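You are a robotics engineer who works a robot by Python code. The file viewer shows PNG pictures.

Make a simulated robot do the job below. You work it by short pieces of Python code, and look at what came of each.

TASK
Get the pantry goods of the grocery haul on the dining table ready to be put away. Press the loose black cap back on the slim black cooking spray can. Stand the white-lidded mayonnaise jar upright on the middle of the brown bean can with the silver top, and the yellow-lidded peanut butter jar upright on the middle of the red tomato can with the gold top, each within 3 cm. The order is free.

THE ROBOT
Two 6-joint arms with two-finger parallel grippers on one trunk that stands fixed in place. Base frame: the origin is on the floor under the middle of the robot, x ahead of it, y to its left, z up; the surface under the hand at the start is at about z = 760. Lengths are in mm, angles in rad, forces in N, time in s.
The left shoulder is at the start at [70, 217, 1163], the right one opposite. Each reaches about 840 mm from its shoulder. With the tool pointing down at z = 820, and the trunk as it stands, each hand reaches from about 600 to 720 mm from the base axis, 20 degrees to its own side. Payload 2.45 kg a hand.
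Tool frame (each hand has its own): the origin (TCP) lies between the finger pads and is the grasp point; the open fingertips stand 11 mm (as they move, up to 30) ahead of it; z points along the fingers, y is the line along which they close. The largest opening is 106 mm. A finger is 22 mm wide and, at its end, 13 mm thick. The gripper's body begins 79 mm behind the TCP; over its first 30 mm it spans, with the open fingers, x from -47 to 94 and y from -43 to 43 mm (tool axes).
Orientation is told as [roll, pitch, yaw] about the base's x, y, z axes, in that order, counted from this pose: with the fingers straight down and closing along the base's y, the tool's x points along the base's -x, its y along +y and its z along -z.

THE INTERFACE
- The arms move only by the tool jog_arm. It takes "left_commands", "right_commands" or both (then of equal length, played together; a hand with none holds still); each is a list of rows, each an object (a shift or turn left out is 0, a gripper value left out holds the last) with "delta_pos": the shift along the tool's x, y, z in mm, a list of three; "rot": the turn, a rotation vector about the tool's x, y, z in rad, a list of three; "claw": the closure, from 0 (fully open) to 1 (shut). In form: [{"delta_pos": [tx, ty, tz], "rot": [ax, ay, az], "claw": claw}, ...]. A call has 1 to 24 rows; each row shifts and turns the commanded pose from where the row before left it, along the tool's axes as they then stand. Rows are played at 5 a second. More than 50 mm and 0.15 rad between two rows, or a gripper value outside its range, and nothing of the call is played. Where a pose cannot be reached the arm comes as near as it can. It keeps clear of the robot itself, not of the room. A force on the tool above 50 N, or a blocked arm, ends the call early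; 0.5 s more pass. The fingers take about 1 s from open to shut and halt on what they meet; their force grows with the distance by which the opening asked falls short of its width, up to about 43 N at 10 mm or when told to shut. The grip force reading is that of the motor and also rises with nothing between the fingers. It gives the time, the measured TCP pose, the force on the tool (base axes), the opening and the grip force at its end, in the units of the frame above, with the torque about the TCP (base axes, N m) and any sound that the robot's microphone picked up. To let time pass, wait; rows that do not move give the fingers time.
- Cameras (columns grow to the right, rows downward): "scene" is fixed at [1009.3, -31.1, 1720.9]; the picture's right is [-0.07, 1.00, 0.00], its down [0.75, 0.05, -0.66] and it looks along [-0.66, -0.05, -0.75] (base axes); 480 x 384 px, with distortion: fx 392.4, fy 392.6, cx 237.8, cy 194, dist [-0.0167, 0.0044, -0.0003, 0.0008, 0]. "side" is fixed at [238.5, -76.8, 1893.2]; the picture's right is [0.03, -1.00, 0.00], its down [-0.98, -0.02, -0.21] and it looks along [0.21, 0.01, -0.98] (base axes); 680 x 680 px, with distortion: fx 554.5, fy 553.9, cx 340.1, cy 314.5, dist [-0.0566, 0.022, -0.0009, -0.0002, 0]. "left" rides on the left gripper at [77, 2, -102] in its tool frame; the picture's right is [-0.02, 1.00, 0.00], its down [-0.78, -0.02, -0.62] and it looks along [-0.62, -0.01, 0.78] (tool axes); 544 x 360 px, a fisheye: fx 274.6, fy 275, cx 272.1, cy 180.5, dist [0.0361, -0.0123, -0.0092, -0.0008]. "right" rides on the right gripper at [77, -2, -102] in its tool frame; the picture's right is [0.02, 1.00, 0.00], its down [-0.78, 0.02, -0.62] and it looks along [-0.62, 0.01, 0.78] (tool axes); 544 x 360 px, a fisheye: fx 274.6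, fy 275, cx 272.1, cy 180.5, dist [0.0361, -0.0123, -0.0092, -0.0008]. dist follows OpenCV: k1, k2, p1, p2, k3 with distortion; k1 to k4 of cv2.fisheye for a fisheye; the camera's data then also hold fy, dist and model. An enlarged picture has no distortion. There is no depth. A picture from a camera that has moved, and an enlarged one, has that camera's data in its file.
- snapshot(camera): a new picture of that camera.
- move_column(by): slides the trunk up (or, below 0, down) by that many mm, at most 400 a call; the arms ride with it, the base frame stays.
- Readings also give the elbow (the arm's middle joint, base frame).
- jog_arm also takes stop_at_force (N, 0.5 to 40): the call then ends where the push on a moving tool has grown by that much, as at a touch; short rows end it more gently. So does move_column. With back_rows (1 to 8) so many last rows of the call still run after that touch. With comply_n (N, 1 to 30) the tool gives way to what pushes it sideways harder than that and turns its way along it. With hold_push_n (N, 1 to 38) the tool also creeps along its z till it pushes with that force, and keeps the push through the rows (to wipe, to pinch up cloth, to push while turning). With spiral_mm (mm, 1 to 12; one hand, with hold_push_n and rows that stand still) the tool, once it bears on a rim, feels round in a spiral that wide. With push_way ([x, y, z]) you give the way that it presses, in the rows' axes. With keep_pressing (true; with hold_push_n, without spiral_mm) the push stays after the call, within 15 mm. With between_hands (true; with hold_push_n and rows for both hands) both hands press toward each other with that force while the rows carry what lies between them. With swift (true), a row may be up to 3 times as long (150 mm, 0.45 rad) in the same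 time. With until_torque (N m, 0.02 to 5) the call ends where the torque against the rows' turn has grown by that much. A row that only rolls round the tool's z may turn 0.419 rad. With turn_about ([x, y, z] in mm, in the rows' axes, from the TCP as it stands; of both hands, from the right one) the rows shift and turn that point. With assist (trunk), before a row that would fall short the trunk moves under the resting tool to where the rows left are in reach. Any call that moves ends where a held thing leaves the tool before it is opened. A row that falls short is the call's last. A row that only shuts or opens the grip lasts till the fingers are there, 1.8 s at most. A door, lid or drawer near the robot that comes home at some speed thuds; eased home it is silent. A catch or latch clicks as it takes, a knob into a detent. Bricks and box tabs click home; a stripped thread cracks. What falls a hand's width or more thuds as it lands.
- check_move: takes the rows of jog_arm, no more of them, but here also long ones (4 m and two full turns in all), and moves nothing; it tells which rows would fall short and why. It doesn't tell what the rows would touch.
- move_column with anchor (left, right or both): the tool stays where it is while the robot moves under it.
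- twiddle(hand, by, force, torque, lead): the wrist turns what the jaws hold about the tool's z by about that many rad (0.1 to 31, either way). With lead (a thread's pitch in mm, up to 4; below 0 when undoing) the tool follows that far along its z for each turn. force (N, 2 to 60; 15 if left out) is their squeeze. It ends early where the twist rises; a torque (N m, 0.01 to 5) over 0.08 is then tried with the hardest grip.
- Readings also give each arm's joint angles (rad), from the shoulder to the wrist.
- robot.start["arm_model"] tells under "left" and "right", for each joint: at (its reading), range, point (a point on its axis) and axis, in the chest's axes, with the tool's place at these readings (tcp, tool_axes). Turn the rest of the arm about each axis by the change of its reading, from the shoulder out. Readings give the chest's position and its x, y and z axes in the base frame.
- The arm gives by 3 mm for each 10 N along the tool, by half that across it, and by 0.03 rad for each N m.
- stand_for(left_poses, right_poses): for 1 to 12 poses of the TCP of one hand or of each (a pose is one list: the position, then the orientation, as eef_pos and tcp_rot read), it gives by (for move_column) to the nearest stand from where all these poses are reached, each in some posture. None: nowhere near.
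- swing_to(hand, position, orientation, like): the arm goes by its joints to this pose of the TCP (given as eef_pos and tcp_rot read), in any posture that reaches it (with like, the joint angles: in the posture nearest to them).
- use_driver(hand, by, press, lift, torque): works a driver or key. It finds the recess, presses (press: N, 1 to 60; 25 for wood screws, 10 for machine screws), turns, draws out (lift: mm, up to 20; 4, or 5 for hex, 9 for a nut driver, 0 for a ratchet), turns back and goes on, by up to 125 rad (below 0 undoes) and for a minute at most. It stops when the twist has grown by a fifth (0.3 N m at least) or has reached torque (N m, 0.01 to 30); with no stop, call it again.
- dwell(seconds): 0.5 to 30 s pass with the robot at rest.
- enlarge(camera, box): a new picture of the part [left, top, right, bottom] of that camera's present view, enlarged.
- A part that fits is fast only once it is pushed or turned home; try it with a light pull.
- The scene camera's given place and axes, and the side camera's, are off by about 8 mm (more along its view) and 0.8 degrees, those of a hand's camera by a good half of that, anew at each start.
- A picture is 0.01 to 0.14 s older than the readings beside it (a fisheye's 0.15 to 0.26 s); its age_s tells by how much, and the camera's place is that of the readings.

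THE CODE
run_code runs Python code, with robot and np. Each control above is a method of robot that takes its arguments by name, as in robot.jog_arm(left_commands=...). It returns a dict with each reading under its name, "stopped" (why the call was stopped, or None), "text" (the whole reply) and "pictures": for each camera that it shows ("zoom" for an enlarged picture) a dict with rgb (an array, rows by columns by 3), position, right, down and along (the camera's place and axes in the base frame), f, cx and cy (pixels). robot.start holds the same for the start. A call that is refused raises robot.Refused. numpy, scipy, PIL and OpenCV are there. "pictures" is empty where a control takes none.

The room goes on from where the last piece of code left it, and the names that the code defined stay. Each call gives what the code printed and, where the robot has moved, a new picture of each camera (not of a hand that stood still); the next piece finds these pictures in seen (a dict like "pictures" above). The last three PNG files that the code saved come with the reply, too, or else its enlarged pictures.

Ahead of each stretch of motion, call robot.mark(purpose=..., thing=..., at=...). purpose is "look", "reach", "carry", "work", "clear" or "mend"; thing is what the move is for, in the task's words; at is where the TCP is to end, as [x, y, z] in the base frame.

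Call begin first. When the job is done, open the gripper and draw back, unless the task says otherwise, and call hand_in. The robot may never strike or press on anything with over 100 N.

Request:
begin()

```text
The code runs in /workdir/runs/start0.
clock: 0.0
left_eef_pos: [401.4, 337.4, 1078.4]
left_tcp_rot: [0.0, 0.001, 0.0]
left_contact_force: [-0.4, -0.3, 0.2]
left_wrist_torque: [-0.03, -0.01, -0.01]
left_opening: 105.8
left_finger_force: 0.1
left_joint angles: [0.009, 2.398, 0.0, 2.04, 2.342, -1.237, 0.33]
left_elbow: [96.3, 418.4, 1380.2]
right_eef_pos: [399.2, -473.8, 1075.9]
right_tcp_rot: [0.001, 0.004, 0.001]
right_contact_force: [-0.9, 0.0, 0.8]
right_wrist_torque: [0.01, -0.01, -0.01]
right_opening: 106.2
right_finger_force: 0.0
right_joint angles: [0.293, 1.693, 0.0, 1.782, 1.752, -1.833, 0.216]
right_elbow: [87.1, -512.0, 1206.7]
trunk travel left (down, up): [-635.0, 305.0]
chest position: [2.0, -1.4, 1162.1]
chest axes: [[1.0, 0.0, -0.002], [0.0, 1.0, 0.0005], [0.002, -0.0005, 1.0]]
at 0 s; pictures: scene, right, left, side
```

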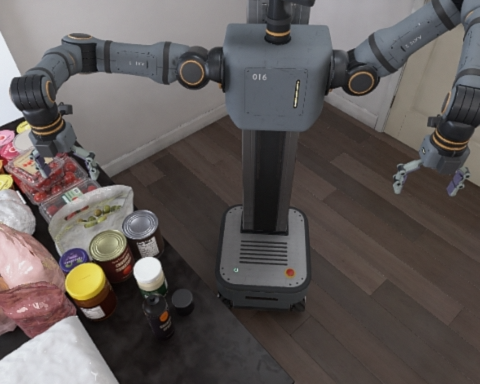

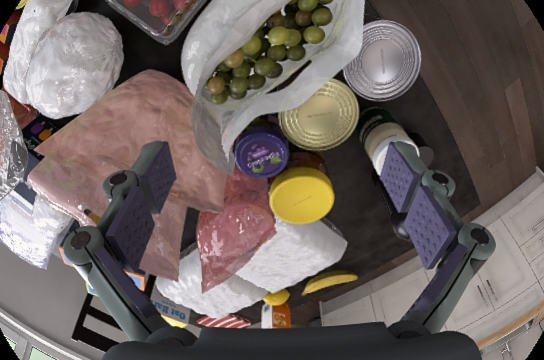

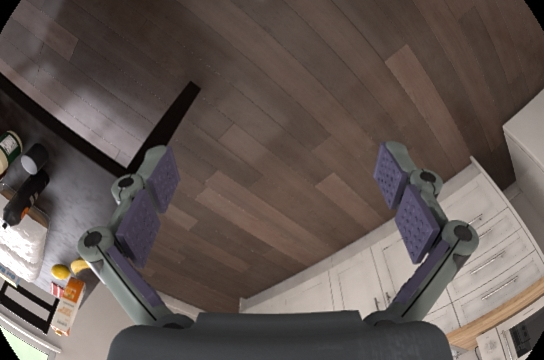

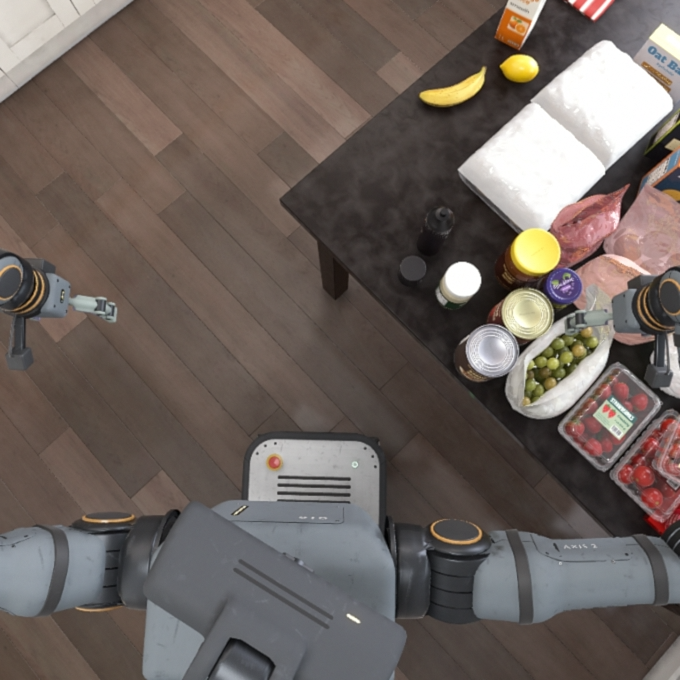

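```python
import json
from PIL import Image
print(robot.start.keys())
print(json.dumps(robot.start["arm_model"], default=str))
for k,v in robot.start["pictures"].items():
    print(k, {a:(b if a!='rgb' else b.shape) for a,b in v.items()})
z1=robot.enlarge(camera="side", box=[385,190,595,400])
z2=robot.enlarge(camera="scene", box=[45,195,215,355])
z3=robot.enlarge(camera="right", box=[225,10,455,245])
for z in (z1,z2,z3):
    print(z['text']); print({a:(b if a!='rgb' else b.shape) for a,b in z['pictures']['zoom'].items()})
```

```text
dict_keys(['stopped', 'text', 'clock', 'left_eef_pos', 'left_tcp_rot', 'left_contact_force', 'left_wrist_torque', 'left_opening', 'left_finger_force', 'left_joint angles', 'left_elbow', 'right_eef_pos', 'right_tcp_rot', 'right_contact_force', 'right_wrist_torque', 'right_opening', 'right_finger_force', 'right_joint angles', 'right_elbow', 'trunk travel left (down, up)', 'chest position', 'chest axes', 'pictures', 'arm_model'])
{"left": {"at": [0.0082, 2.39773, 0.0, 2.04046, 2.34293, -1.23744, 0.32987], "range": [[-1.15192, 2.96706], [-0.40143, 2.56563], [0.0, 0.0], [0.03491, 2.51327], [-2.86234, 2.86234], [-2.00713, 0.95993], [-3.00197, 3.00197]], "point": [[67.7, 148.3, 0.5], [67.7, 217.3, 0.5], [67.0, 277.8, 66.1], [95.0, 418.9, 219.6], [200.6, 405.2, 205.7], [396.8, 337.9, 134.8], [397.0, 337.9, 79.8]], "axis": [[0.0, -1.0, 0.0005], [0.9999, 0.0, 0.0101], [0.0, 0.0, 0.0], [0.0069, 0.7354, -0.6775], [-0.895, 0.3067, 0.3238], [-0.3243, -0.946, -0.0005], [-0.0036, 0.0007, 1.0]], "slides": [false, false, false, false, false, false, false], "tcp": [397.5, 337.8, -82.2], "tool_axes": [[-1.0, 0.0003, -0.0036], [0.0003, 1.0, -0.0007], [0.0036, -0.0007, -1.0]]}, "right": {"at": [0.29391, 1.69262, 0.0, 1.78198, 1.75231, -1.8319, 0.21712], "range":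 [[-1.15192, 2.96706], [-0.40143, 2.56563], [0.0, 0.0], [0.03491, 2.51327], [-2.86234, 2.86234], [-2.00713, 0.95993], [-3.00197, 3.00197]], "point": [[67.7, -147.0, 0.7], [67.7, -216.1, 0.7], [64.5, -304.7, 11.1], [85.4, -511.4, 44.1], [187.6, -518.7, 76.2], [394.2, -473.0, 133.3], [394.4, -473.0, 78.3]], "axis": [[0.0, -1.0, 0.0005], [-0.9565, -0.0002, -0.2916], [0.0, 0.0, 0.0], [-0.2895, 0.1221, 0.9494], [0.9427, 0.2082, 0.2607], [0.2154, -0.9765, 0.0012], [0.0028, -0.0006, -1.0]], "slides": [false, false, false, false, false, false, false], "tcp": [394.8, -473.1, -83.7], "tool_axes": [[-1.0, -0.0001, -0.0028], [-0.0001, 1.0, -0.0006], [0.0028, -0.0006, -1.0]]}}
scene {'position': array([1009.3,  -31.1, 1720.9]), 'right': array([-0.069 ,  0.9976,  0.    ]), 'down': array([ 0.7487,  0.0518, -0.6609]), 'along': array([-0.6593, -0.0456, -0.7505]), 'f': 392.4, 'cx': 237.8, 'cy': 194.0, 'fy': 392.6, 'dist': array([-0.0167,  0.0044, -0.0003,  0.0008,  0.    ]), 'model': 'radial', 'age_s': 0.113, 'rgb': (384, 480, 3)}
right {'position': array([ 321.2, -477.5, 1178. ]), 'right': array([-2.080e-02,  9.998e-01,  7.000e-04]), 'down': array([0.7834, 0.0159, 0.6213]), 'along': array([ 0.6211,  0.0135, -0.7836]), 'f': 274.6, 'cx': 272.1, 'cy': 180.5, 'fy': 275.0, 'dist': array([ 0.0361, -0.0123, -0.0092, -0.0008]), 'model': 'fisheye', 'age_s': 0.172, 'rgb': (360, 544, 3)}
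left {'position': array([ 326.1,  339.1, 1178.8]), 'right': array([ 2.190e-02,  9.998e-01, -6.000e-04]), 'down': array([ 0.7835, -0.0168,  0.6211]), 'along': array([ 0.621 , -0.0141, -0.7837]), 'f': 274.6, 'cx': 272.1, 'cy': 180.5, 'fy': 275.0, 'dist': array([ 0.0361, -0.0123, -0.0092, -0.0008]), 'model': 'fisheye', 'age_s': 0.238, 'rgb': (360, 544, 3)}
side {'position': array([ 238.5,  -76.8, 1893.2]), 'right': array([ 0.0254, -0.9997,  0.    ]), 'down': array([-0.9773, -0.0248, -0.2105]), 'along': array([ 0.2104,  0.0053, -0.9776]), 'f': 554.5, 'cx': 340.1, 'cy': 314.5, 'fy': 553.9, 'dist': array([-0.0566,  0.022 , -0.0009, -0.0002,  0.    ]), 'model': 'radial', 'age_s': 0.123, 'rgb': (680, 680, 3)}
3.18 times; it has an f, cx and cy of its own
{'position': array([ 238.5,  -76.8, 1893.2]), 'right': array([ 0.0254, -0.9997,  0.    ]), 'down': array([-0.9773, -0.0248, -0.2105]), 'along': array([ 0.2104,  0.0053, -0.9776]), 'f': 1765.9, 'cx': -143.1, 'cy': 402.5, 'age_s': 0.123, 'rgb': (680, 680, 3)}
2.38 times; it has an f, cx and cy of its own
{'position': array([1009.3,  -31.1, 1720.9]), 'right': array([-0.069 ,  0.9976,  0.    ]), 'down': array([ 0.7487,  0.0518, -0.6609]), 'along': array([-0.6593, -0.0456, -0.7505]), 'f': 934.9, 'cx': 498.6, 'cy': -2.4, 'age_s': 0.113, 'rgb': (384, 480, 3)}
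1.76 times; it has an f, cx and cy of its own
{'position': array([ 321.2, -477.5, 1178. ]), 'right': array([-2.080e-02,  9.998e-01,  7.000e-04]), 'down': array([0.7834, 0.0159, 0.6213]), 'along': array([ 0.6211,  0.0135, -0.7836]), 'f': 482.0, 'cx': 98.9, 'cy': 409.9, 'age_s': 0.172, 'rgb': (544, 544, 3)}
at 0 s; pictures: 002_zoom.png, 003_zoom.png, 004_zoom.png
```

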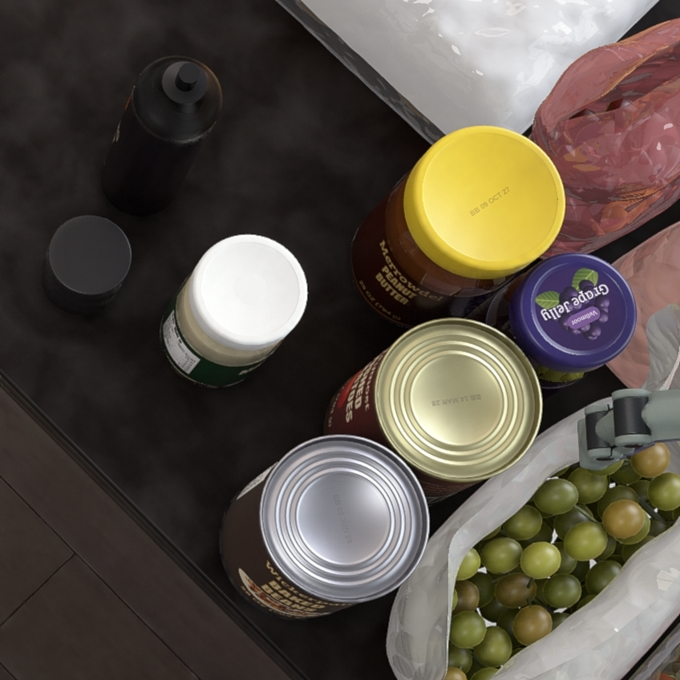

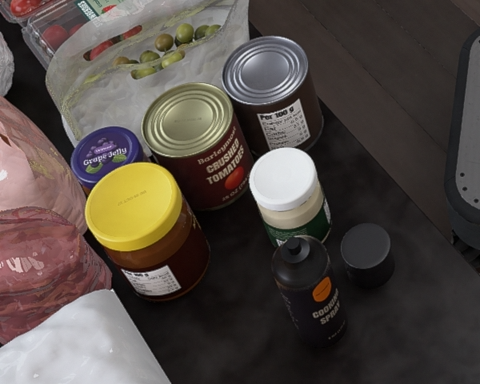

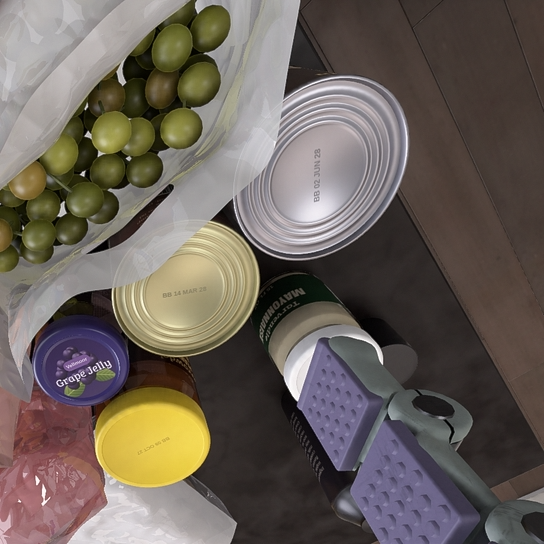

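```python
import cv2
from scipy.spatial.transform import Rotation as Rot
from scipy.optimize import least_squares
def zoom(cam, box):
    return robot.enlarge(camera=cam, box=box)['pictures']['zoom']
def gam(rgb,g=0.5):
    return (255*(rgb/255.0)**g).astype(np.uint8)
def save(name,rgb,s=1):
    im=Image.fromarray(rgb)
    if s!=1: im=im.resize((int(im.width*s),int(im.height*s)),Image.LANCZOS)
    im.save(name)
def ray(p,u,v):
    if p.get('model')=='fisheye':
        K=np.array([[p['f'],0,p['cx']],[0,p['fy'],p['cy']],[0,0,1]])
        x,y=cv2.fisheye.undistortPoints(np.array([[[u,v]]],float),K,np.array(p['dist'],float))[0,0]
    elif p.get('model')=='radial':
        K=np.array([[p['f'],0,p['cx']],[0,p['fy'],p['cy']],[0,0,1]])
        x,y=cv2.undistortPoints(np.array([[[u,v]]],float),K,np.array(p['dist'],float))[0,0]
    else:
        x,y=(u-p['cx'])/p['f'],(v-p['cy'])/p['f']
    d=np.array(p['right'])*x+np.array(p['down'])*y+np.array(p['along'])
    return np.array(p['position'],float), d/np.linalg.norm(d)
def proj(p,P):
    P=np.atleast_2d(np.array(P,float))-np.array(p['position'])
    c=np.stack([P@p['right'],P@p['down'],P@p['along']],1)
    if p.get('model')=='fisheye':
        K=np.array([[p['f'],0,p['cx']],[0,p['fy'],p['cy']],[0,0,1]])
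        return cv2.fisheye.projectPoints(c[None],np.zeros(3),np.zeros(3),K,np.array(p['dist'],float))[0][0]
    if p.get('model')=='radial':
        K=np.array([[p['f'],0,p['cx']],[0,p['fy'],p['cy']],[0,0,1]])
        return cv2.projectPoints(c,np.zeros(3),np.zeros(3),K,np.array(p['dist'],float))[0][:,0]
    return np.stack([p['cx']+p['f']*c[:,0]/c[:,2],p['cy']+p['f']*c[:,1]/c[:,2]],1)
def atz(p,u,v,z):
    o,d=ray(p,u,v); return o+d*(z-o[2])/d[2]
def tri(obs):
    A=np.zeros((3,3));b=np.zeros(3);R=[]
    for p,u,v in obs:
        o,d=ray(p,u,v);M=np.eye(3)-np.outer(d,d);A+=M;b+=M@o;R.append((o,M))
    X=np.linalg.solve(A,b)
    return X.round(1),[round(float(np.linalg.norm(M@(X-o))),1) for o,M in R]
Z1,Z2,Z3=[z['pictures']['zoom'] for z in (z1,z2,z3)]
a=zoom('side',[385,190,495,300]); b=zoom('scene',[130,275,210,345]); c=zoom('left',[0,130,100,235])
save('a.png',gam(a['rgb'],0.5),1.4);save('b.png',gam(b['rgb'],0.5),2);save('c.png',gam(c['rgb'],0.6),1.6)
Sa,Sb,Sc=a,b,c
print('bean',tri([(Z1,344,518),(Z2,265,69)]), tri([(Z1,344,518),(Z2,265,69),(Z3,318,170)]))
print('tom',tri([(Z1,458,400),(Z2,188,119)]), tri([(Z1,458,400),(Z2,188,119),(Z3,185,290)]))
print('pb',tri([(Z1,490,197),(Z2,132,199)]), tri([(Z1,490,197),(Z2,132,199),(Z3,155,444)]))
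print('mayo',tri([(Z1,252,288),(Z2,284,177)]))
print('cap',tri([(Z1,90,256),(Z2,365,245)]))
print('noz',tri([(Z1,189,74),(Z2,293,243)]))
```

```text
bean (array([ 394.2, -345.9,  879.8]), [8.8, 8.8]) (array([ 389.2, -348.1,  872.2]), [11.0, 8.4, 5.8])
tom (array([ 465.5, -414.3,  879. ]), [9.6, 9.6]) (array([ 462.6, -416.3,  873. ]), [10.9, 9.1, 3.7])
pb (array([ 580.3, -428.5,  909. ]), [9.4, 9.4]) (array([ 578.1, -429.9,  902.3]), [11.6, 8.0, 4.5])
mayo (array([ 530.4, -294.5,  881.1]), [9.7, 9.7])
cap (array([ 568.2, -209.1,  816.5]), [7.4, 7.4])
noz (array([ 636. , -248.3,  950.5]), [7.3, 7.3])
at 0 s; pictures: a.png, b.png, c.png
```

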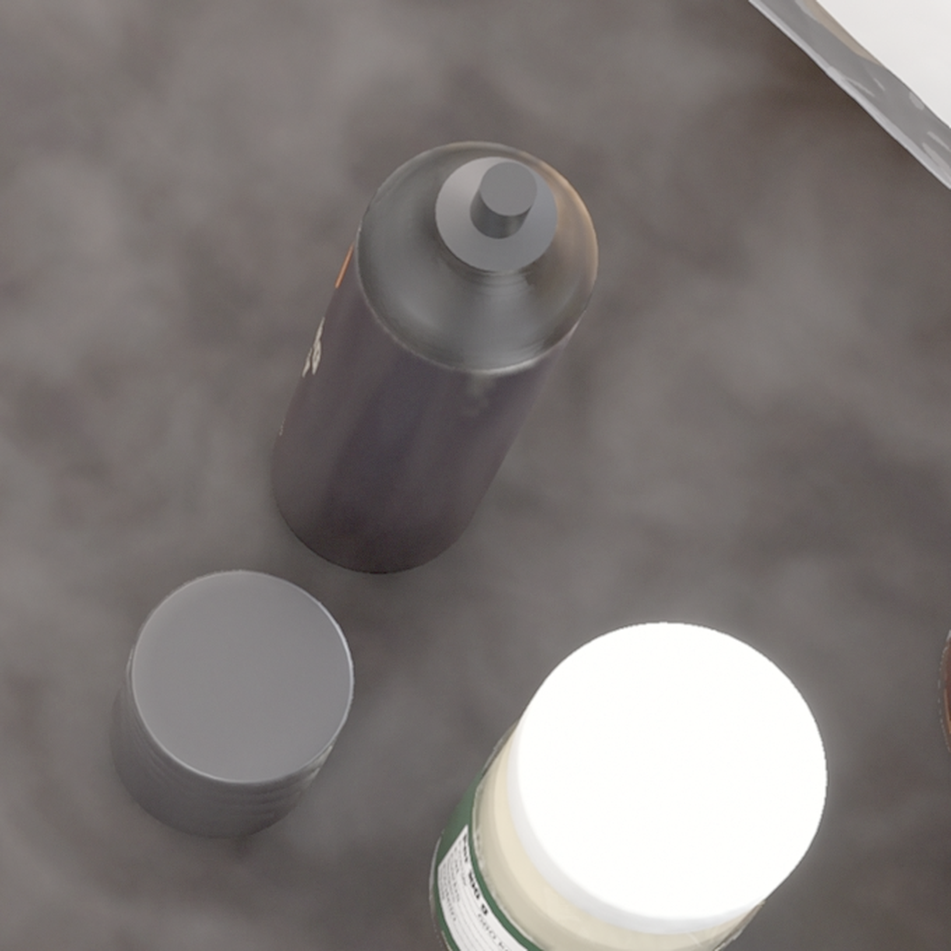

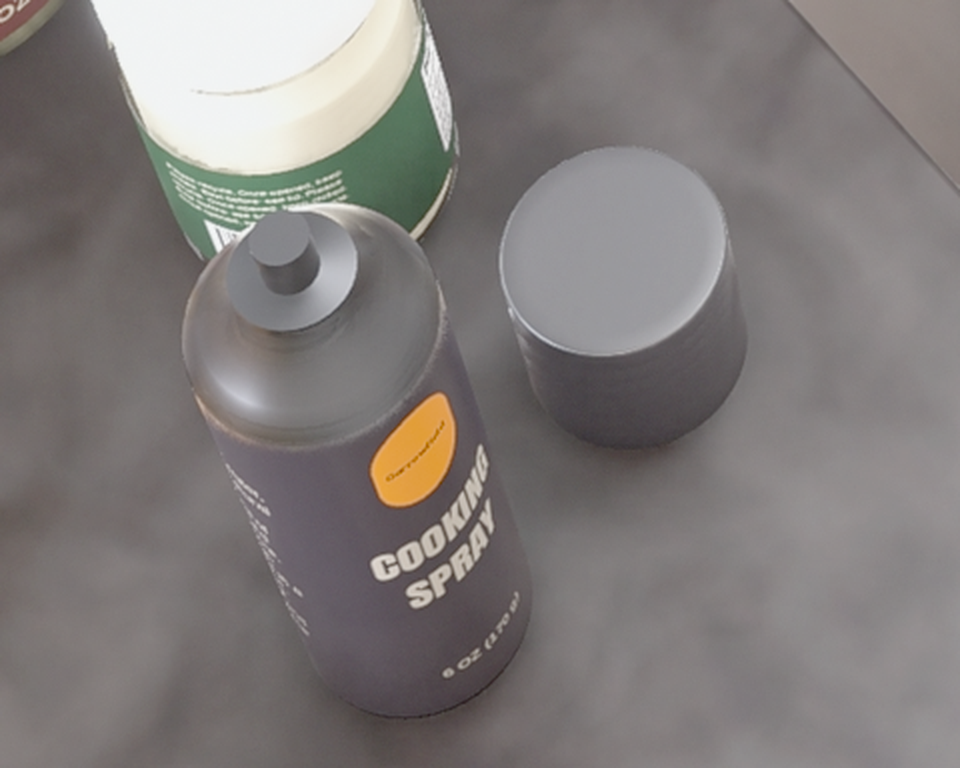

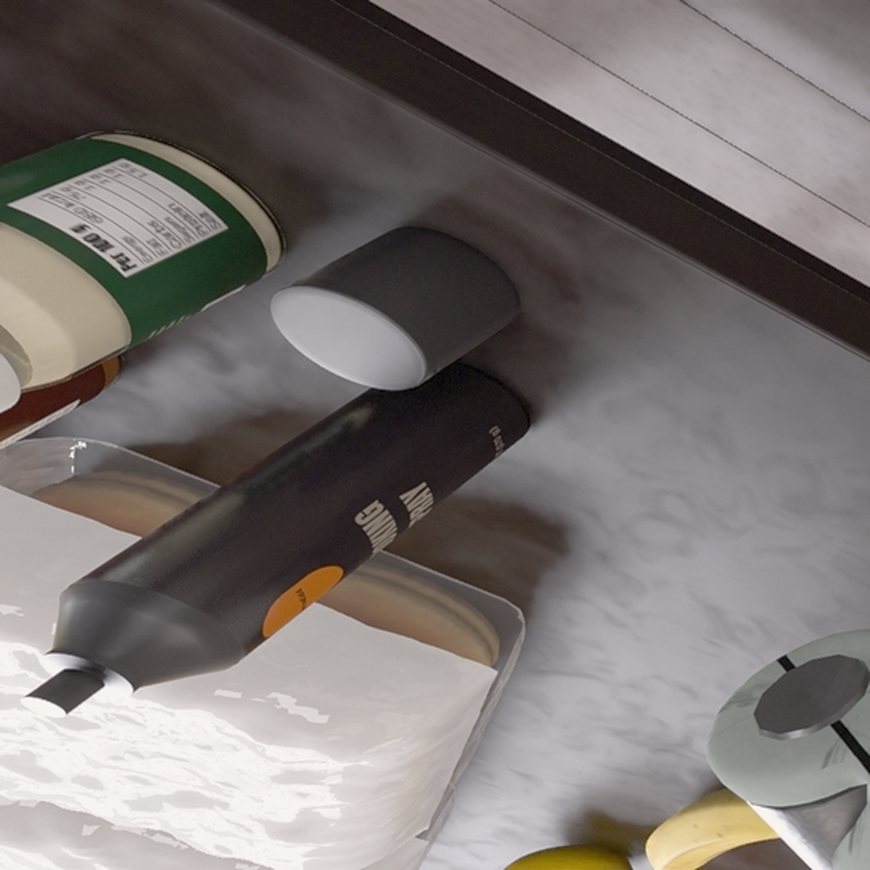

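```python
a=zoom('scene',[380,100,480,210]); b=zoom('side',[0,240,140,380]); c=zoom('scene',[5,85,115,195])
save('a.png',gam(a['rgb'],0.8),2);save('b.png',gam(b['rgb'],0.8),1.3);save('c.png',gam(c['rgb'],0.8),2)
Ga,Gb,Gc=a,b,c
```

```text
at 0 s; pictures: a.png, b.png, c.png
```

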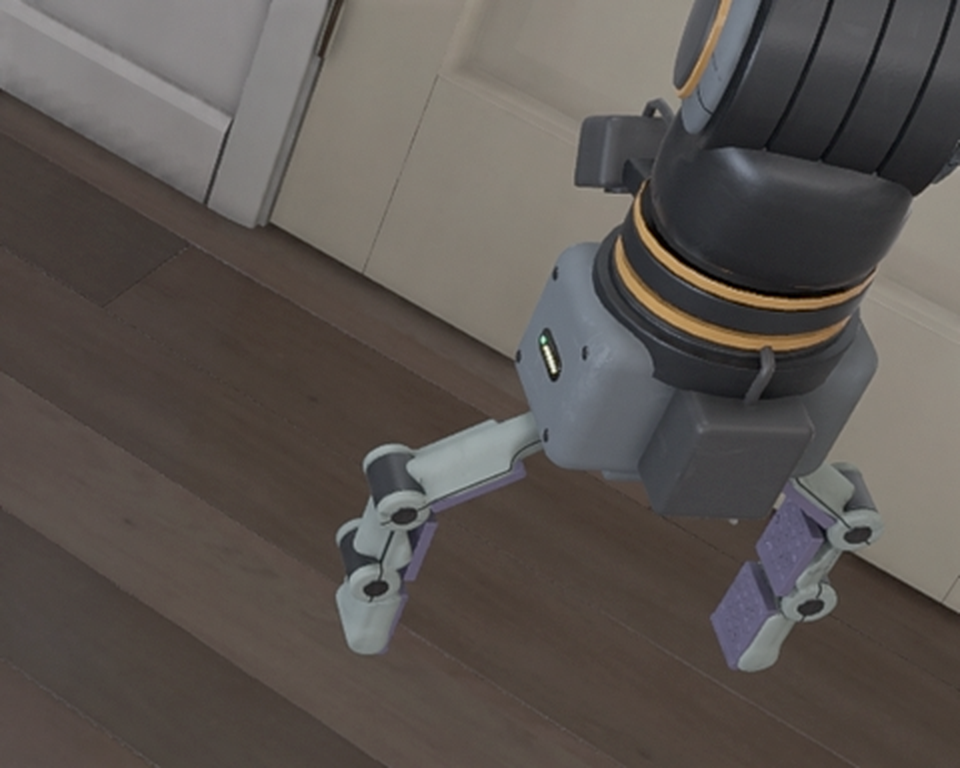

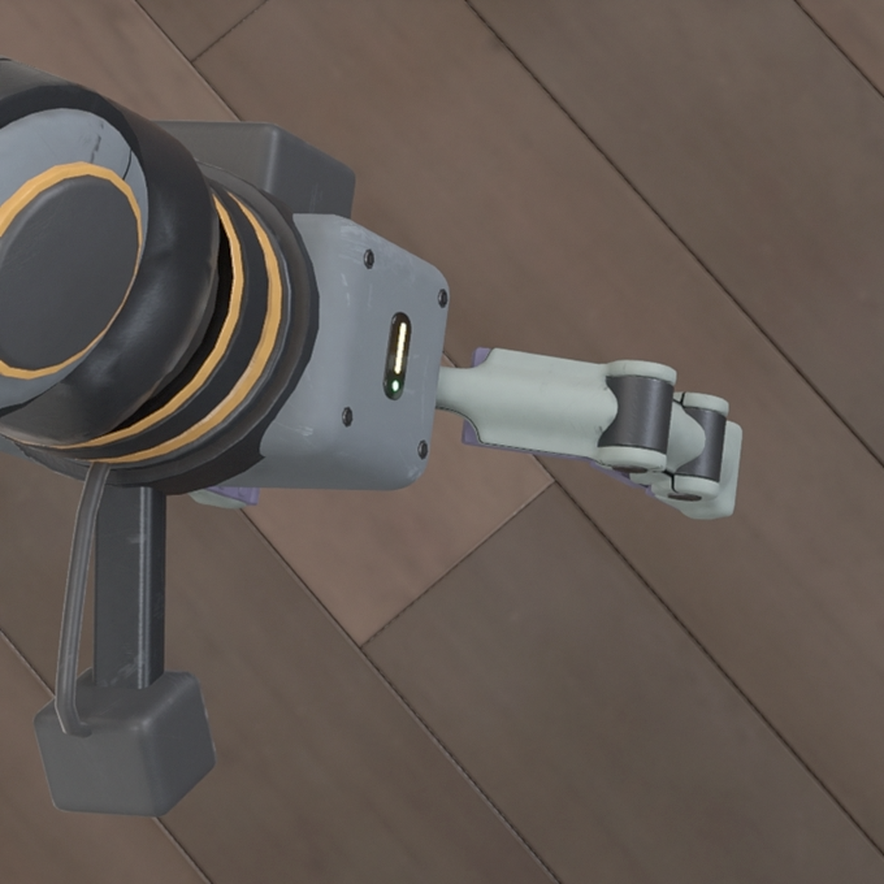

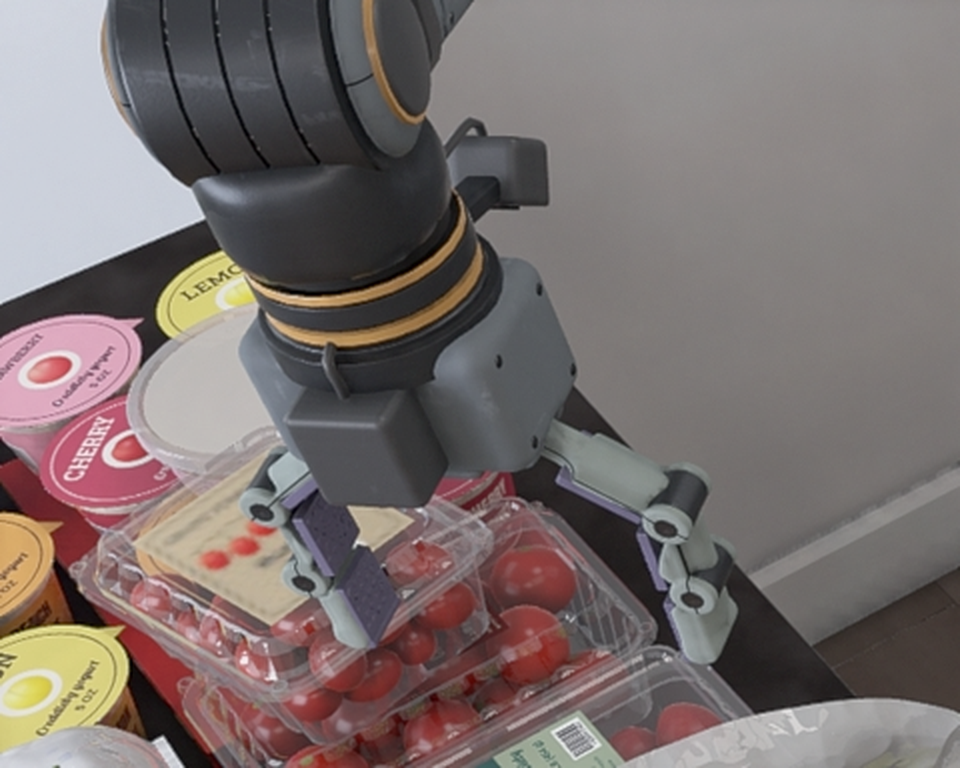

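```python
Hd=zoom('right',[55,140,175,260]); He=zoom('right',[380,140,500,260]); Gf=zoom('side',[555,255,680,380])
Hg=zoom('left',[65,140,185,260]); Hh=zoom('left',[365,140,485,260])
save('a.png',np.hstack([gam(Hd['rgb'],.8),gam(He['rgb'],.8)]));save('b.png',np.hstack([gam(Hg['rgb'],.8),gam(Hh['rgb'],.8)]));save('c.png',gam(Gf['rgb'],0.8),1)
```

```text
at 0 s; pictures: a.png, b.png, c.png
```

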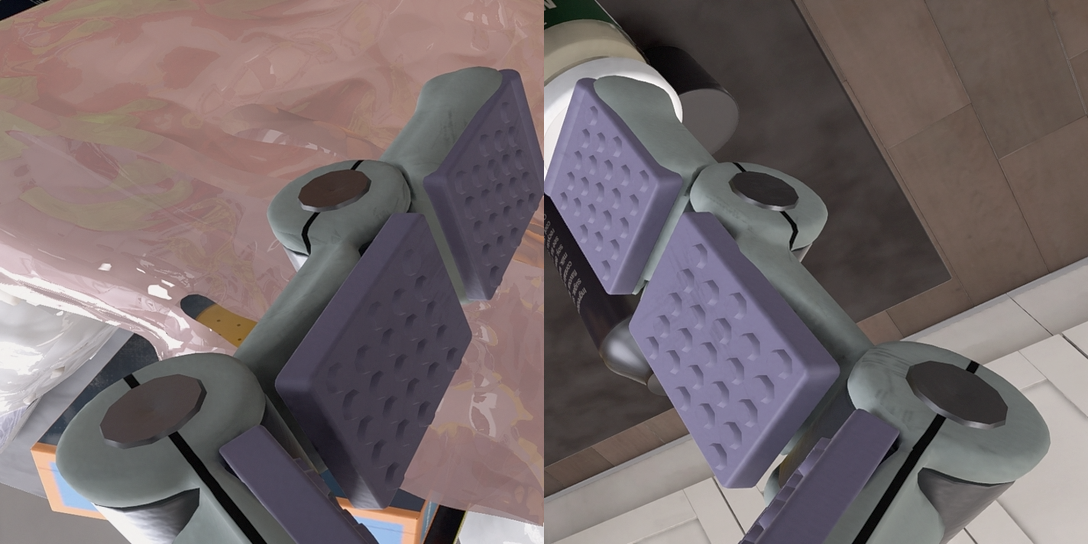

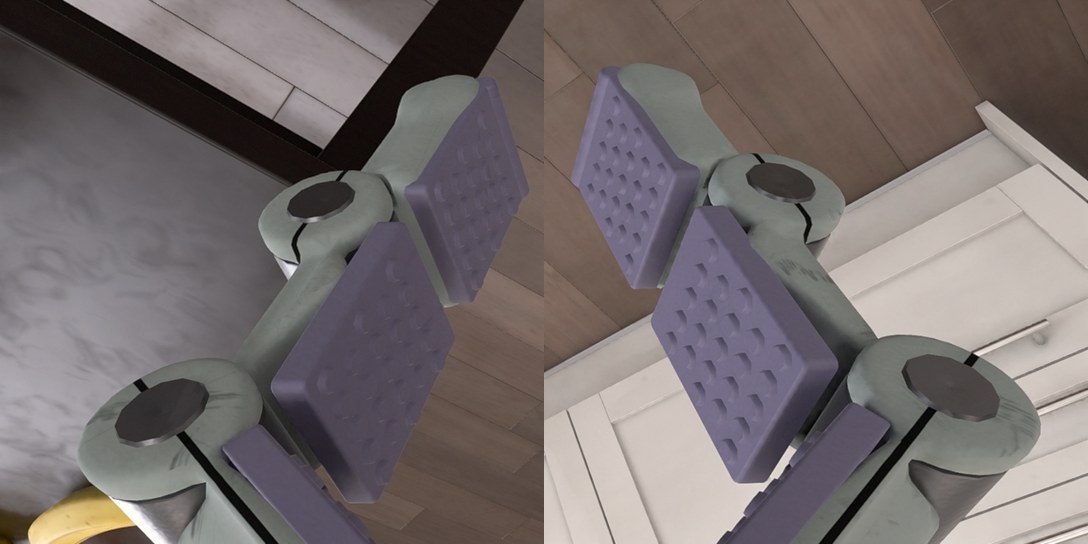

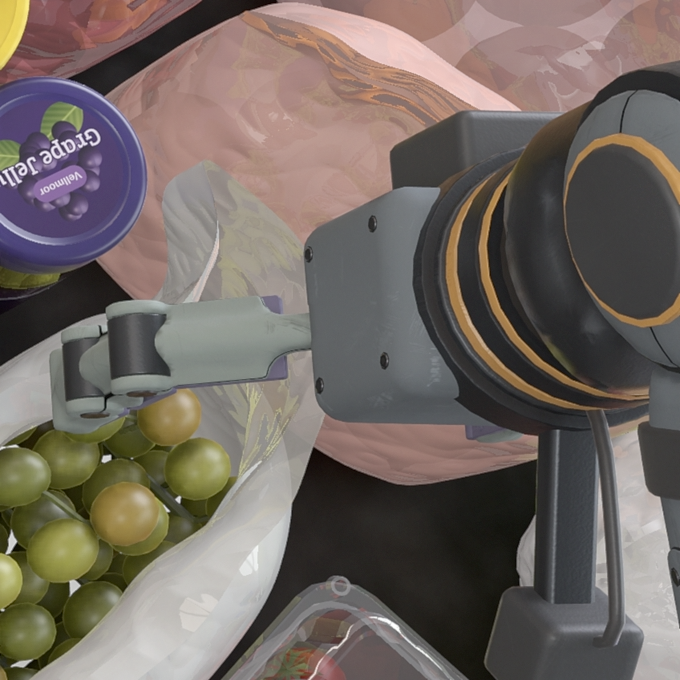

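```python
R0=np.diag([-1.,1,-1])
def Rof(rpy): return Rot.from_euler('xyz',rpy).as_matrix()@R0
def pose(r,h='right'): return np.array(r[h+'_eef_pos'],float),Rof(r[h+'_tcp_rot'])
PL,PR=pose(robot.start,'left'),pose(robot.start,'right')
def corr(p,c):
    q=dict(p);M=np.stack([p['right'],p['down'],p['along']],1)
    M2=M@Rot.from_rotvec(c[:3]).as_matrix()
    q['position']=np.array(p['position'])+M@c[3:6];q['right'],q['down'],q['along']=M2.T
    return q
# tool features: (cam,pic,u,v,handpose,name,sx,sy)
TF=[]
def tf(cam,p,s,P,lst):
    for n,sx,sy,u,v in lst: TF.append((cam,p,(u+.5)/s-.5,(v+.5)/s-.5,P,n,sx,sy))
tf('scene',Ga,2,PL,[('A',-1,-1,376,587),('B',-1,-1,404,516),('A',-1,1,810,607),('B',-1,1,857,535),('U',-1,-1,585,353),('U',1,-1,556,273),('L',-1,-1,545,436),('L',1,-1,518,356)])
tf('scene',Gc,2,PR,[('B',-1,-1,260,512),('A',-1,-1,302,583),('B',-1,1,665,529),('A',-1,1,691,600),('U',-1,1,499,361),('U',1,1,540,289),('L',-1,1,535,442),('L',1,1,573,370)])
tf('side',Gb,1.3,PL,[('U',-1,-1,369,258),('L',-1,-1,443,297),('U',1,-1,347,416),('L',1,-1,423,449)])
tf('side',Gf,1,PR,[('U',-1,1,373,224),('L',-1,1,308,254),('U',1,1,385,360),('L',1,1,319,386),('A',1,1,93,415),('B',1,1,140,394)])
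tf('right',Hd,1,PR,[('A',1,-1,335,188),('B',1,-1,153,409)])
tf('right',He,1,PR,[('A',1,1,764-544,189),('B',1,1,957-544,393)])
tf('left',Hg,1,PL,[('A',1,-1,321,199),('B',1,-1,162,410)])
tf('left',Hh,1,PL,[('A',1,1,781-544,181),('B',1,1,951-544,386)])
# world points
WP=[]
def wp(n,*obs):
    for o in obs:
        cam,p,u,v=o[:4]; s=o[4] if len(o)>4 else 1
        WP.append((n,cam,p,(u+.5)/s-.5,(v+.5)/s-.5))
wp('bean',('side',Z1,344,518),('scene',Z2,265,69),('right',Z3,318,174))
wp('tom',('side',Z1,458,400),('scene',Z2,188,119),('right',Z3,185,292))
wp('pb',('side',Z1,490,197),('scene',Z2,132,199),('right',Z3,154,444))
wp('mayo',('side',Z1,252,288),('scene',Z2,284,177))
wp('cap',('side',Sa,243,676,1.4),('scene',Sb,615,251,2),('left',Sc,349,337,1.6))
wp('noz',('side',Sa,508,189,1.4),('scene',Sb,279,238,2),('left',Sc,46,704,1.6))
wp('cup',('side',Sa,497,214,1.4),('scene',Sb,292,270,2))
CAMS=['scene','side','left','right']
T0={'A':[12,63,-17],'B':[12,65,-45],'U':[18,42,-120],'L':[18,42,-90]}
def ba():
    names=sorted({w[0] for w in WP})
    W0=[tri([(w[2],w[3],w[4]) for w in WP if w[0]==n])[0] for n in names]
    x0=np.concatenate([np.zeros(24),np.ravel(list(T0.values())),np.ravel(W0)])
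    def un(x):
        return dict(zip(CAMS,x[:24].reshape(4,6))),dict(zip(T0,x[24:36].reshape(4,3))),dict(zip(names,x[36:].reshape(-1,3)))
    def err(p,X,u,v):
        o,d=ray(p,u,v);e=(X-o)-d*((X-o)@d);return e
    def res(x):
        C,T,W=un(x);r=[]
        for cam,p,u,v,P,n,sx,sy in TF:
            r+=list(err(corr(p,C[cam]),P[0]+P[1]@(T[n]*[sx,sy,1]),u,v)/0.6)
        for n,cam,p,u,v in WP:
            r+=list(err(corr(p,C[cam]),W[n],u,v)/1.2)
        for c in CAMS:
            k=1 if c in('scene','side') else .55
            r+=list(C[c][:3]/(0.01*k))+list(C[c][3:]/(np.array([6,6,10])*k))
        return np.array(r)
    s=least_squares(res,x0,x_scale='jac')
    return un(s.x),s
(C,T,W),s=ba()
np.set_printoptions(precision=3,suppress=True,linewidth=150)
for d in (C,T,W):
    for k,v in d.items(): print(k,v)
print(np.linalg.norm(s.fun[:-24].reshape(-1,3),axis=1).round(1), s.fun[-24:].round(1))
```

```text
scene [ 0.002 -0.009  0.006  2.095  2.521 -5.849]
side [-0.006 -0.005  0.001 -0.102  0.445  6.497]
left [-0.003 -0.001  0.    -2.137 -0.743 -6.223]
right [ 0.001 -0.001  0.011 -1.977  1.407  5.063]
A [ 12.451  65.724 -20.102]
B [ 12.438  66.58  -52.121]
U [  16.989   39.098 -123.876]
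L [ 17.052  39.102 -91.599]
bean [ 389.796 -349.395  872.383]
cap [ 565.178 -211.438  805.91 ]
cup [ 633.249 -251.101  926.922]
mayo [ 526.571 -297.771  871.53 ]
noz [ 633.492 -251.09   940.057]
pb [ 576.998 -432.563  899.67 ]
tom [ 462.283 -417.822  872.654]
[0.5 0.2 0.1 0.1 0.2 0.2 0.3 0.1 0.1 0.1 0.3 0.6 0.2 0.6 0.2 0.3 0.2 0.1 0.1 0.2 0.4 0.  0.5 0.2 0.8 0.4 0.7 0.6 0.7 0.8 0.1 0.3 0.3 0.2 0.2 0.3 0.3
 0.7 0.4 0.7 0.4 0.3 0.7 1.1 1.1 0.3 0.4 0.5 0.4 0.8 0.5 0.4 0.4] [ 0.2 -0.9  0.6  0.3  0.4 -0.6 -0.6 -0.5  0.1 -0.   0.1  0.6 -0.6 -0.1  0.  -0.6 -0.2 -1.1  0.2 -0.1  1.9 -0.6  0.4  0.9]
at 0 s; pictures: none, as the robot has not moved
```

```python
def circ(c,r,n=72,a0=0,a1=2*np.pi):
    t=np.linspace(a0,a1,n,endpoint=False);return np.stack([c[0]+r*np.cos(t),c[1]+r*np.sin(t),np.full(n,c[2])],1)
def overlay(p,cam,circles,s=2,g=0.6):
    q=corr(p,C[cam]);im=cv2.resize(gam(p['rgb'],g),None,fx=s,fy=s,interpolation=cv2.INTER_CUBIC)
    for i,(c,r) in enumerate(circles):
        col=[(255,0,0),(0,255,0),(0,160,255)][i%3]
        for u,v in proj(q,circ(c,r)):
            if abs(u)<5000 and abs(v)<5000: cv2.circle(im,(int(round((u+.5)*s-.5)),int(round((v+.5)*s-.5))),1,col,-1)
    return im
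q1,q2,q3=corr(Z1,C['side']),corr(Z2,C['scene']),corr(Z3,C['right'])
print('jelly',tri([(q1,578,309),(q2,104,150),(q3,80,364)]))
jel=tri([(q1,578,309),(q2,104,150),(q3,80,364)])[0]
zt=755
def cy(n,z): return [W[n][0],W[n][1],z]
cs=[(W['bean'],50),(cy('bean',zt),50),(W['tom'],50),(cy('tom',zt),50),(W['pb'],44),(cy('pb',882),44),(cy('pb',zt),46),(W['mayo'],33),(cy('mayo',856),33),(cy('mayo',zt),37),(W['cap'],26),(cy('cap',zt),26),(cy('cup',905),26),(cy('cup',zt),26),(jel,33)]
save('a.png',overlay(Z1,'side',cs,1.6));save('b.png',overlay(Z2,'scene',cs,2.4));save('c.png',overlay(Z3,'right',cs,2))
```

```text
jelly (array([ 514.5, -488.2,  883.8]), [1.6, 1.1, 0.8])
at 0 s; pictures: a.png, b.png, c.png
```

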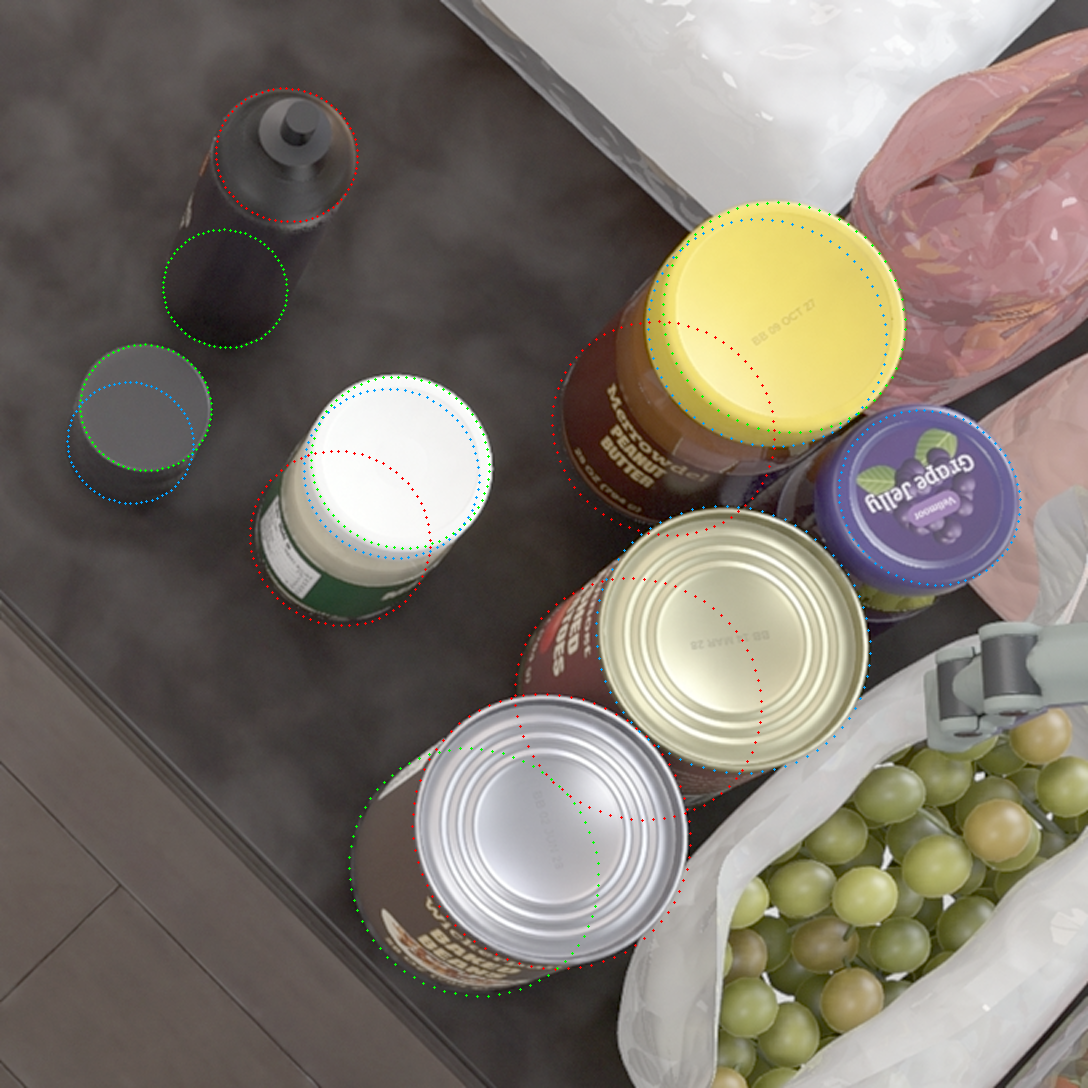

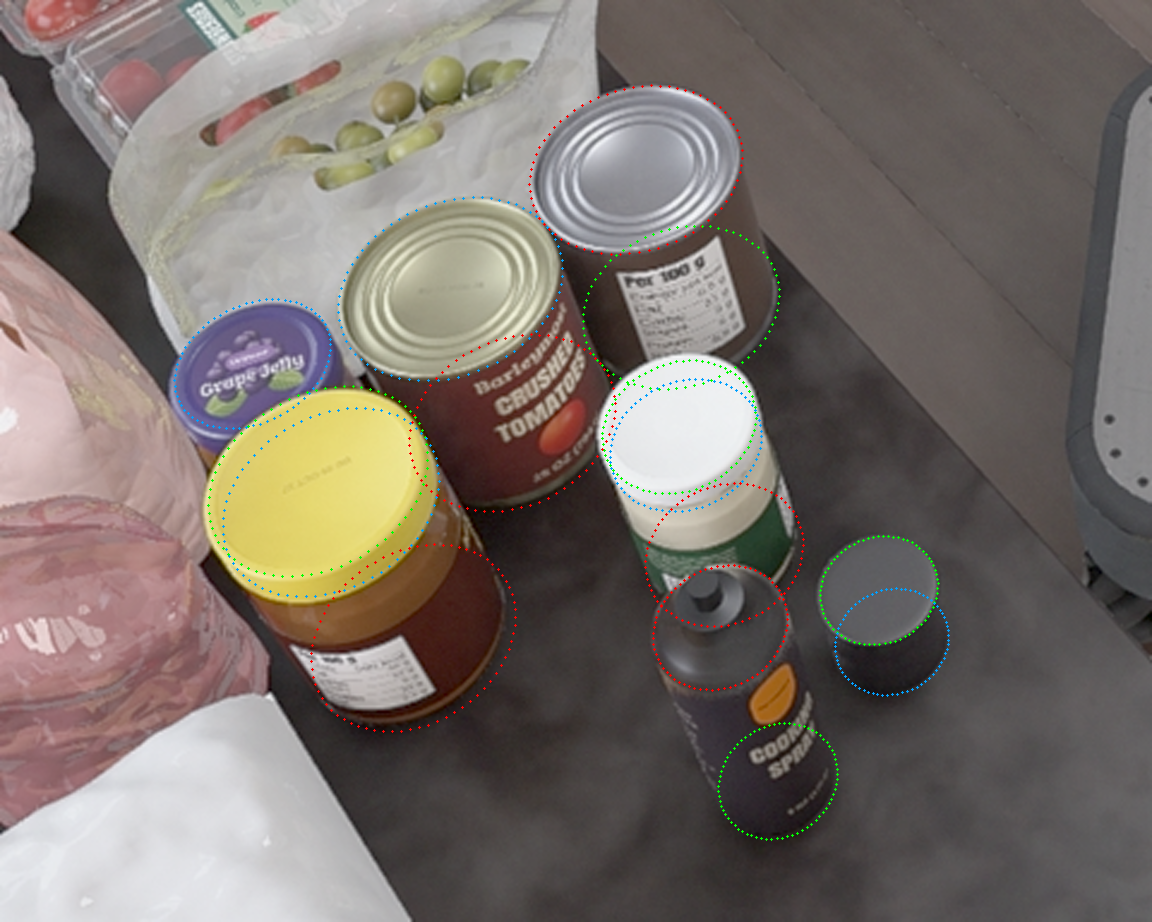

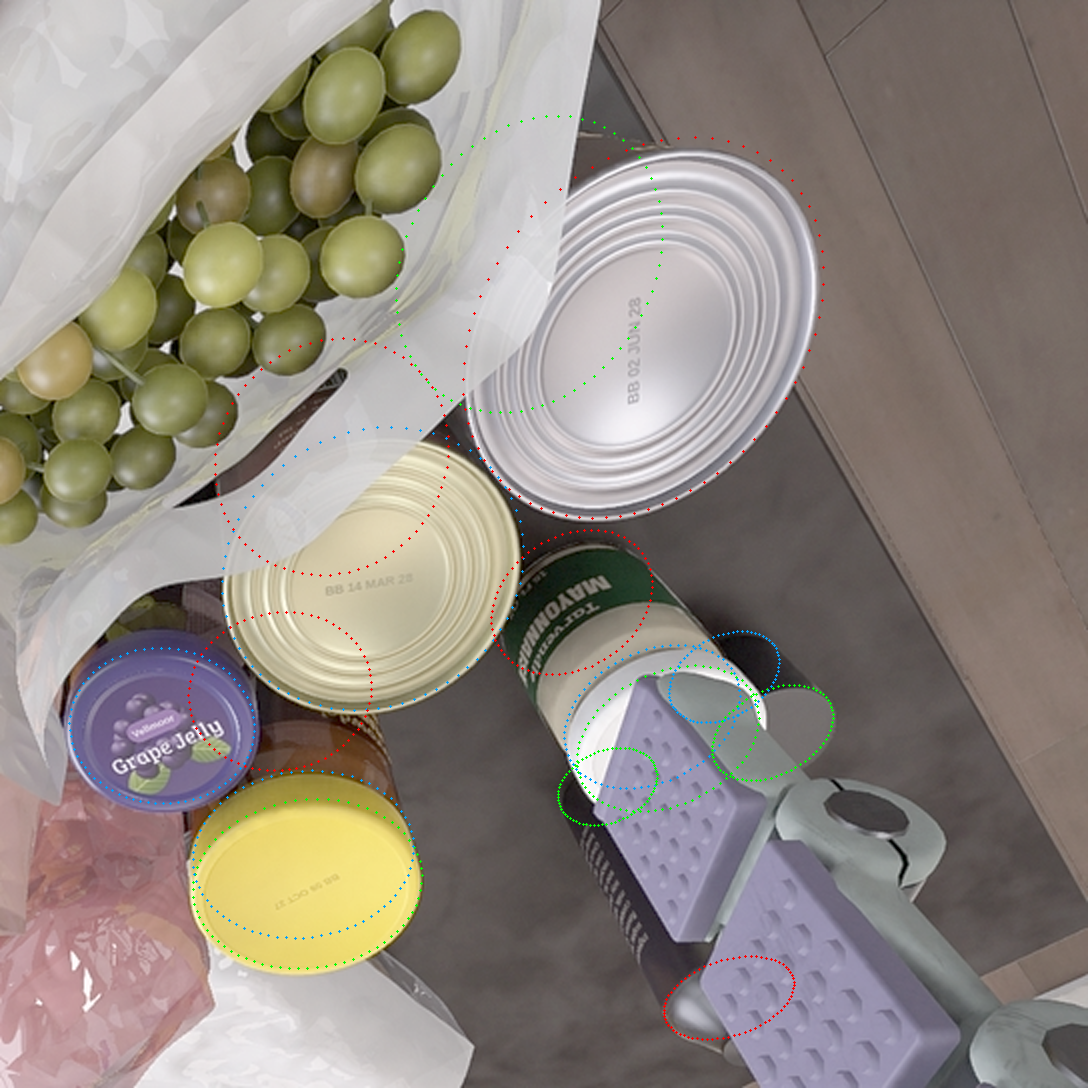

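```python
a=zoom('side',[470,170,660,430]); b=zoom('scene',[0,175,170,345]); 
def grid(p,cam,s):
    return cv2.resize(gam(p['rgb'],1.0),None,fx=s,fy=s,interpolation=cv2.INTER_CUBIC)
c=zoom('right',[170,0,400,290])
save('a.png',grid(a,'side',1.5));save('b.png',grid(b,'scene',2.5));save('c.png',grid(c,'right',2))
Ba,Bb,Bc=a,b,c
AM=robot.start['arm_model']['right']
CH=np.array(robot.start['chest position']);CA=np.array(robot.start['chest axes']).T
def fk(q,ch=None):
    ch=CH if ch is None else ch
    R=np.eye(3);t=np.zeros(3);pts=[]
    for i in range(7):
        p=np.array(AM['point'][i]);ax=np.array(AM['axis'][i])
        pts.append(ch+CA@(R@p+t))
        Ri=Rot.from_rotvec(ax*(q[i]-AM['at'][i])).as_matrix()
        t=t+R@(p-Ri@p);R=R@Ri
    return ch+CA@(R@np.array(AM['tcp'])+t),CA@R@np.array(AM['tool_axes']).T,np.array(pts)
lo=np.array([r[0] for r in AM['range']])-1e-6;hi=np.array([r[1] for r in AM['range']])+1e-6
def ik(p,R,q0=None,ch=None):
    q0=np.array(AM['at']) if q0 is None else np.array(q0)
    def f(q):
        a,b,_=fk(q,ch);return np.r_[a-p,200*Rot.from_matrix(b@R.T).as_rotvec()]
    s=least_squares(f,np.clip(q0,lo,hi),bounds=(lo,hi));return s.x,np.linalg.norm(s.fun),fk(s.x,ch)[2]
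D=np.pi/180
for n,p,rpy in [('mayo',[526.6,-297.8,860],[0,0,-30*D]),('mayoUp',[526.6,-297.8,1000],[0,0,-30*D]),('bean',[390,-349.4,977],[0,0,-30*D]),('pb',[577,-432.6,888],[0,0,0]),('pbup',[577,-432.6,1040],[0,0,0]),('tom',[462,-418,1005],[0,0,0]),('cap',[565,-211.4,795],[0,-15*D,-30*D]),('cap0',[565,-211.4,800],[0,0,-30*D]),('spray',[633,-251,1000],[0,-15*D,-30*D]),('spray0',[633,-251,1000],[0,0,-30*D])]:
    q,e,pts=ik(np.array(p),Rof(rpy));print(n,q,round(e,2),'elbow',pts[3].round(),'wrist',pts[5].round())
```

```text
mayo [ 0.447  0.323  0.     1.672  0.378 -2.007  0.578] 26.35 elbow [ 218. -312.  921.] wrist [ 509. -311. 1063.]
mayoUp [ 0.517  0.689  0.     1.91   0.97  -2.007  0.878] 73.88 elbow [ 209. -407.  978.] wrist [ 451. -356. 1186.]
bean [ 0.197  1.348  0.     2.17   1.498 -1.834  1.134] 6.27 elbow [ 112. -508. 1104.] wrist [ 382. -354. 1193.]
pb [ 0.805  0.488  0.     1.14   0.362 -1.982 -0.215] 0.0 elbow [ 280. -357. 1002.] wrist [ 577. -433. 1105.]
pbup [ 0.915  0.623  0.     1.31   0.582 -2.007 -0.142] 63.45 elbow [ 279. -391. 1039.] wrist [ 536. -456. 1224.]
tom [ 0.436  1.115  0.     1.852  1.26  -2.007  0.298] 25.31 elbow [ 152. -485. 1056.] wrist [ 429. -430. 1215.]
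cap [ 0.392 -0.108  0.     1.599 -0.24  -1.76   0.481] 0.0 elbow [ 210. -186.  900.] wrist [ 516. -183. 1005.]
cap0 [ 0.565 -0.016  0.     1.379 -0.014 -1.944  0.527] 0.0 elbow [ 254. -213.  927.] wrist [ 565. -211. 1017.]
spray [ 0.921  0.007  0.     1.378 -0.152 -2.007  0.432] 18.96 elbow [ 324. -220. 1006.] wrist [ 585. -220. 1198.]
spray0 [ 1.338  0.062  0.     0.605  0.016 -2.007  0.469] 32.21 elbow [ 365. -236. 1123.] wrist [ 676. -254. 1213.]
at 0 s; pictures: a.png, b.png, c.png
```

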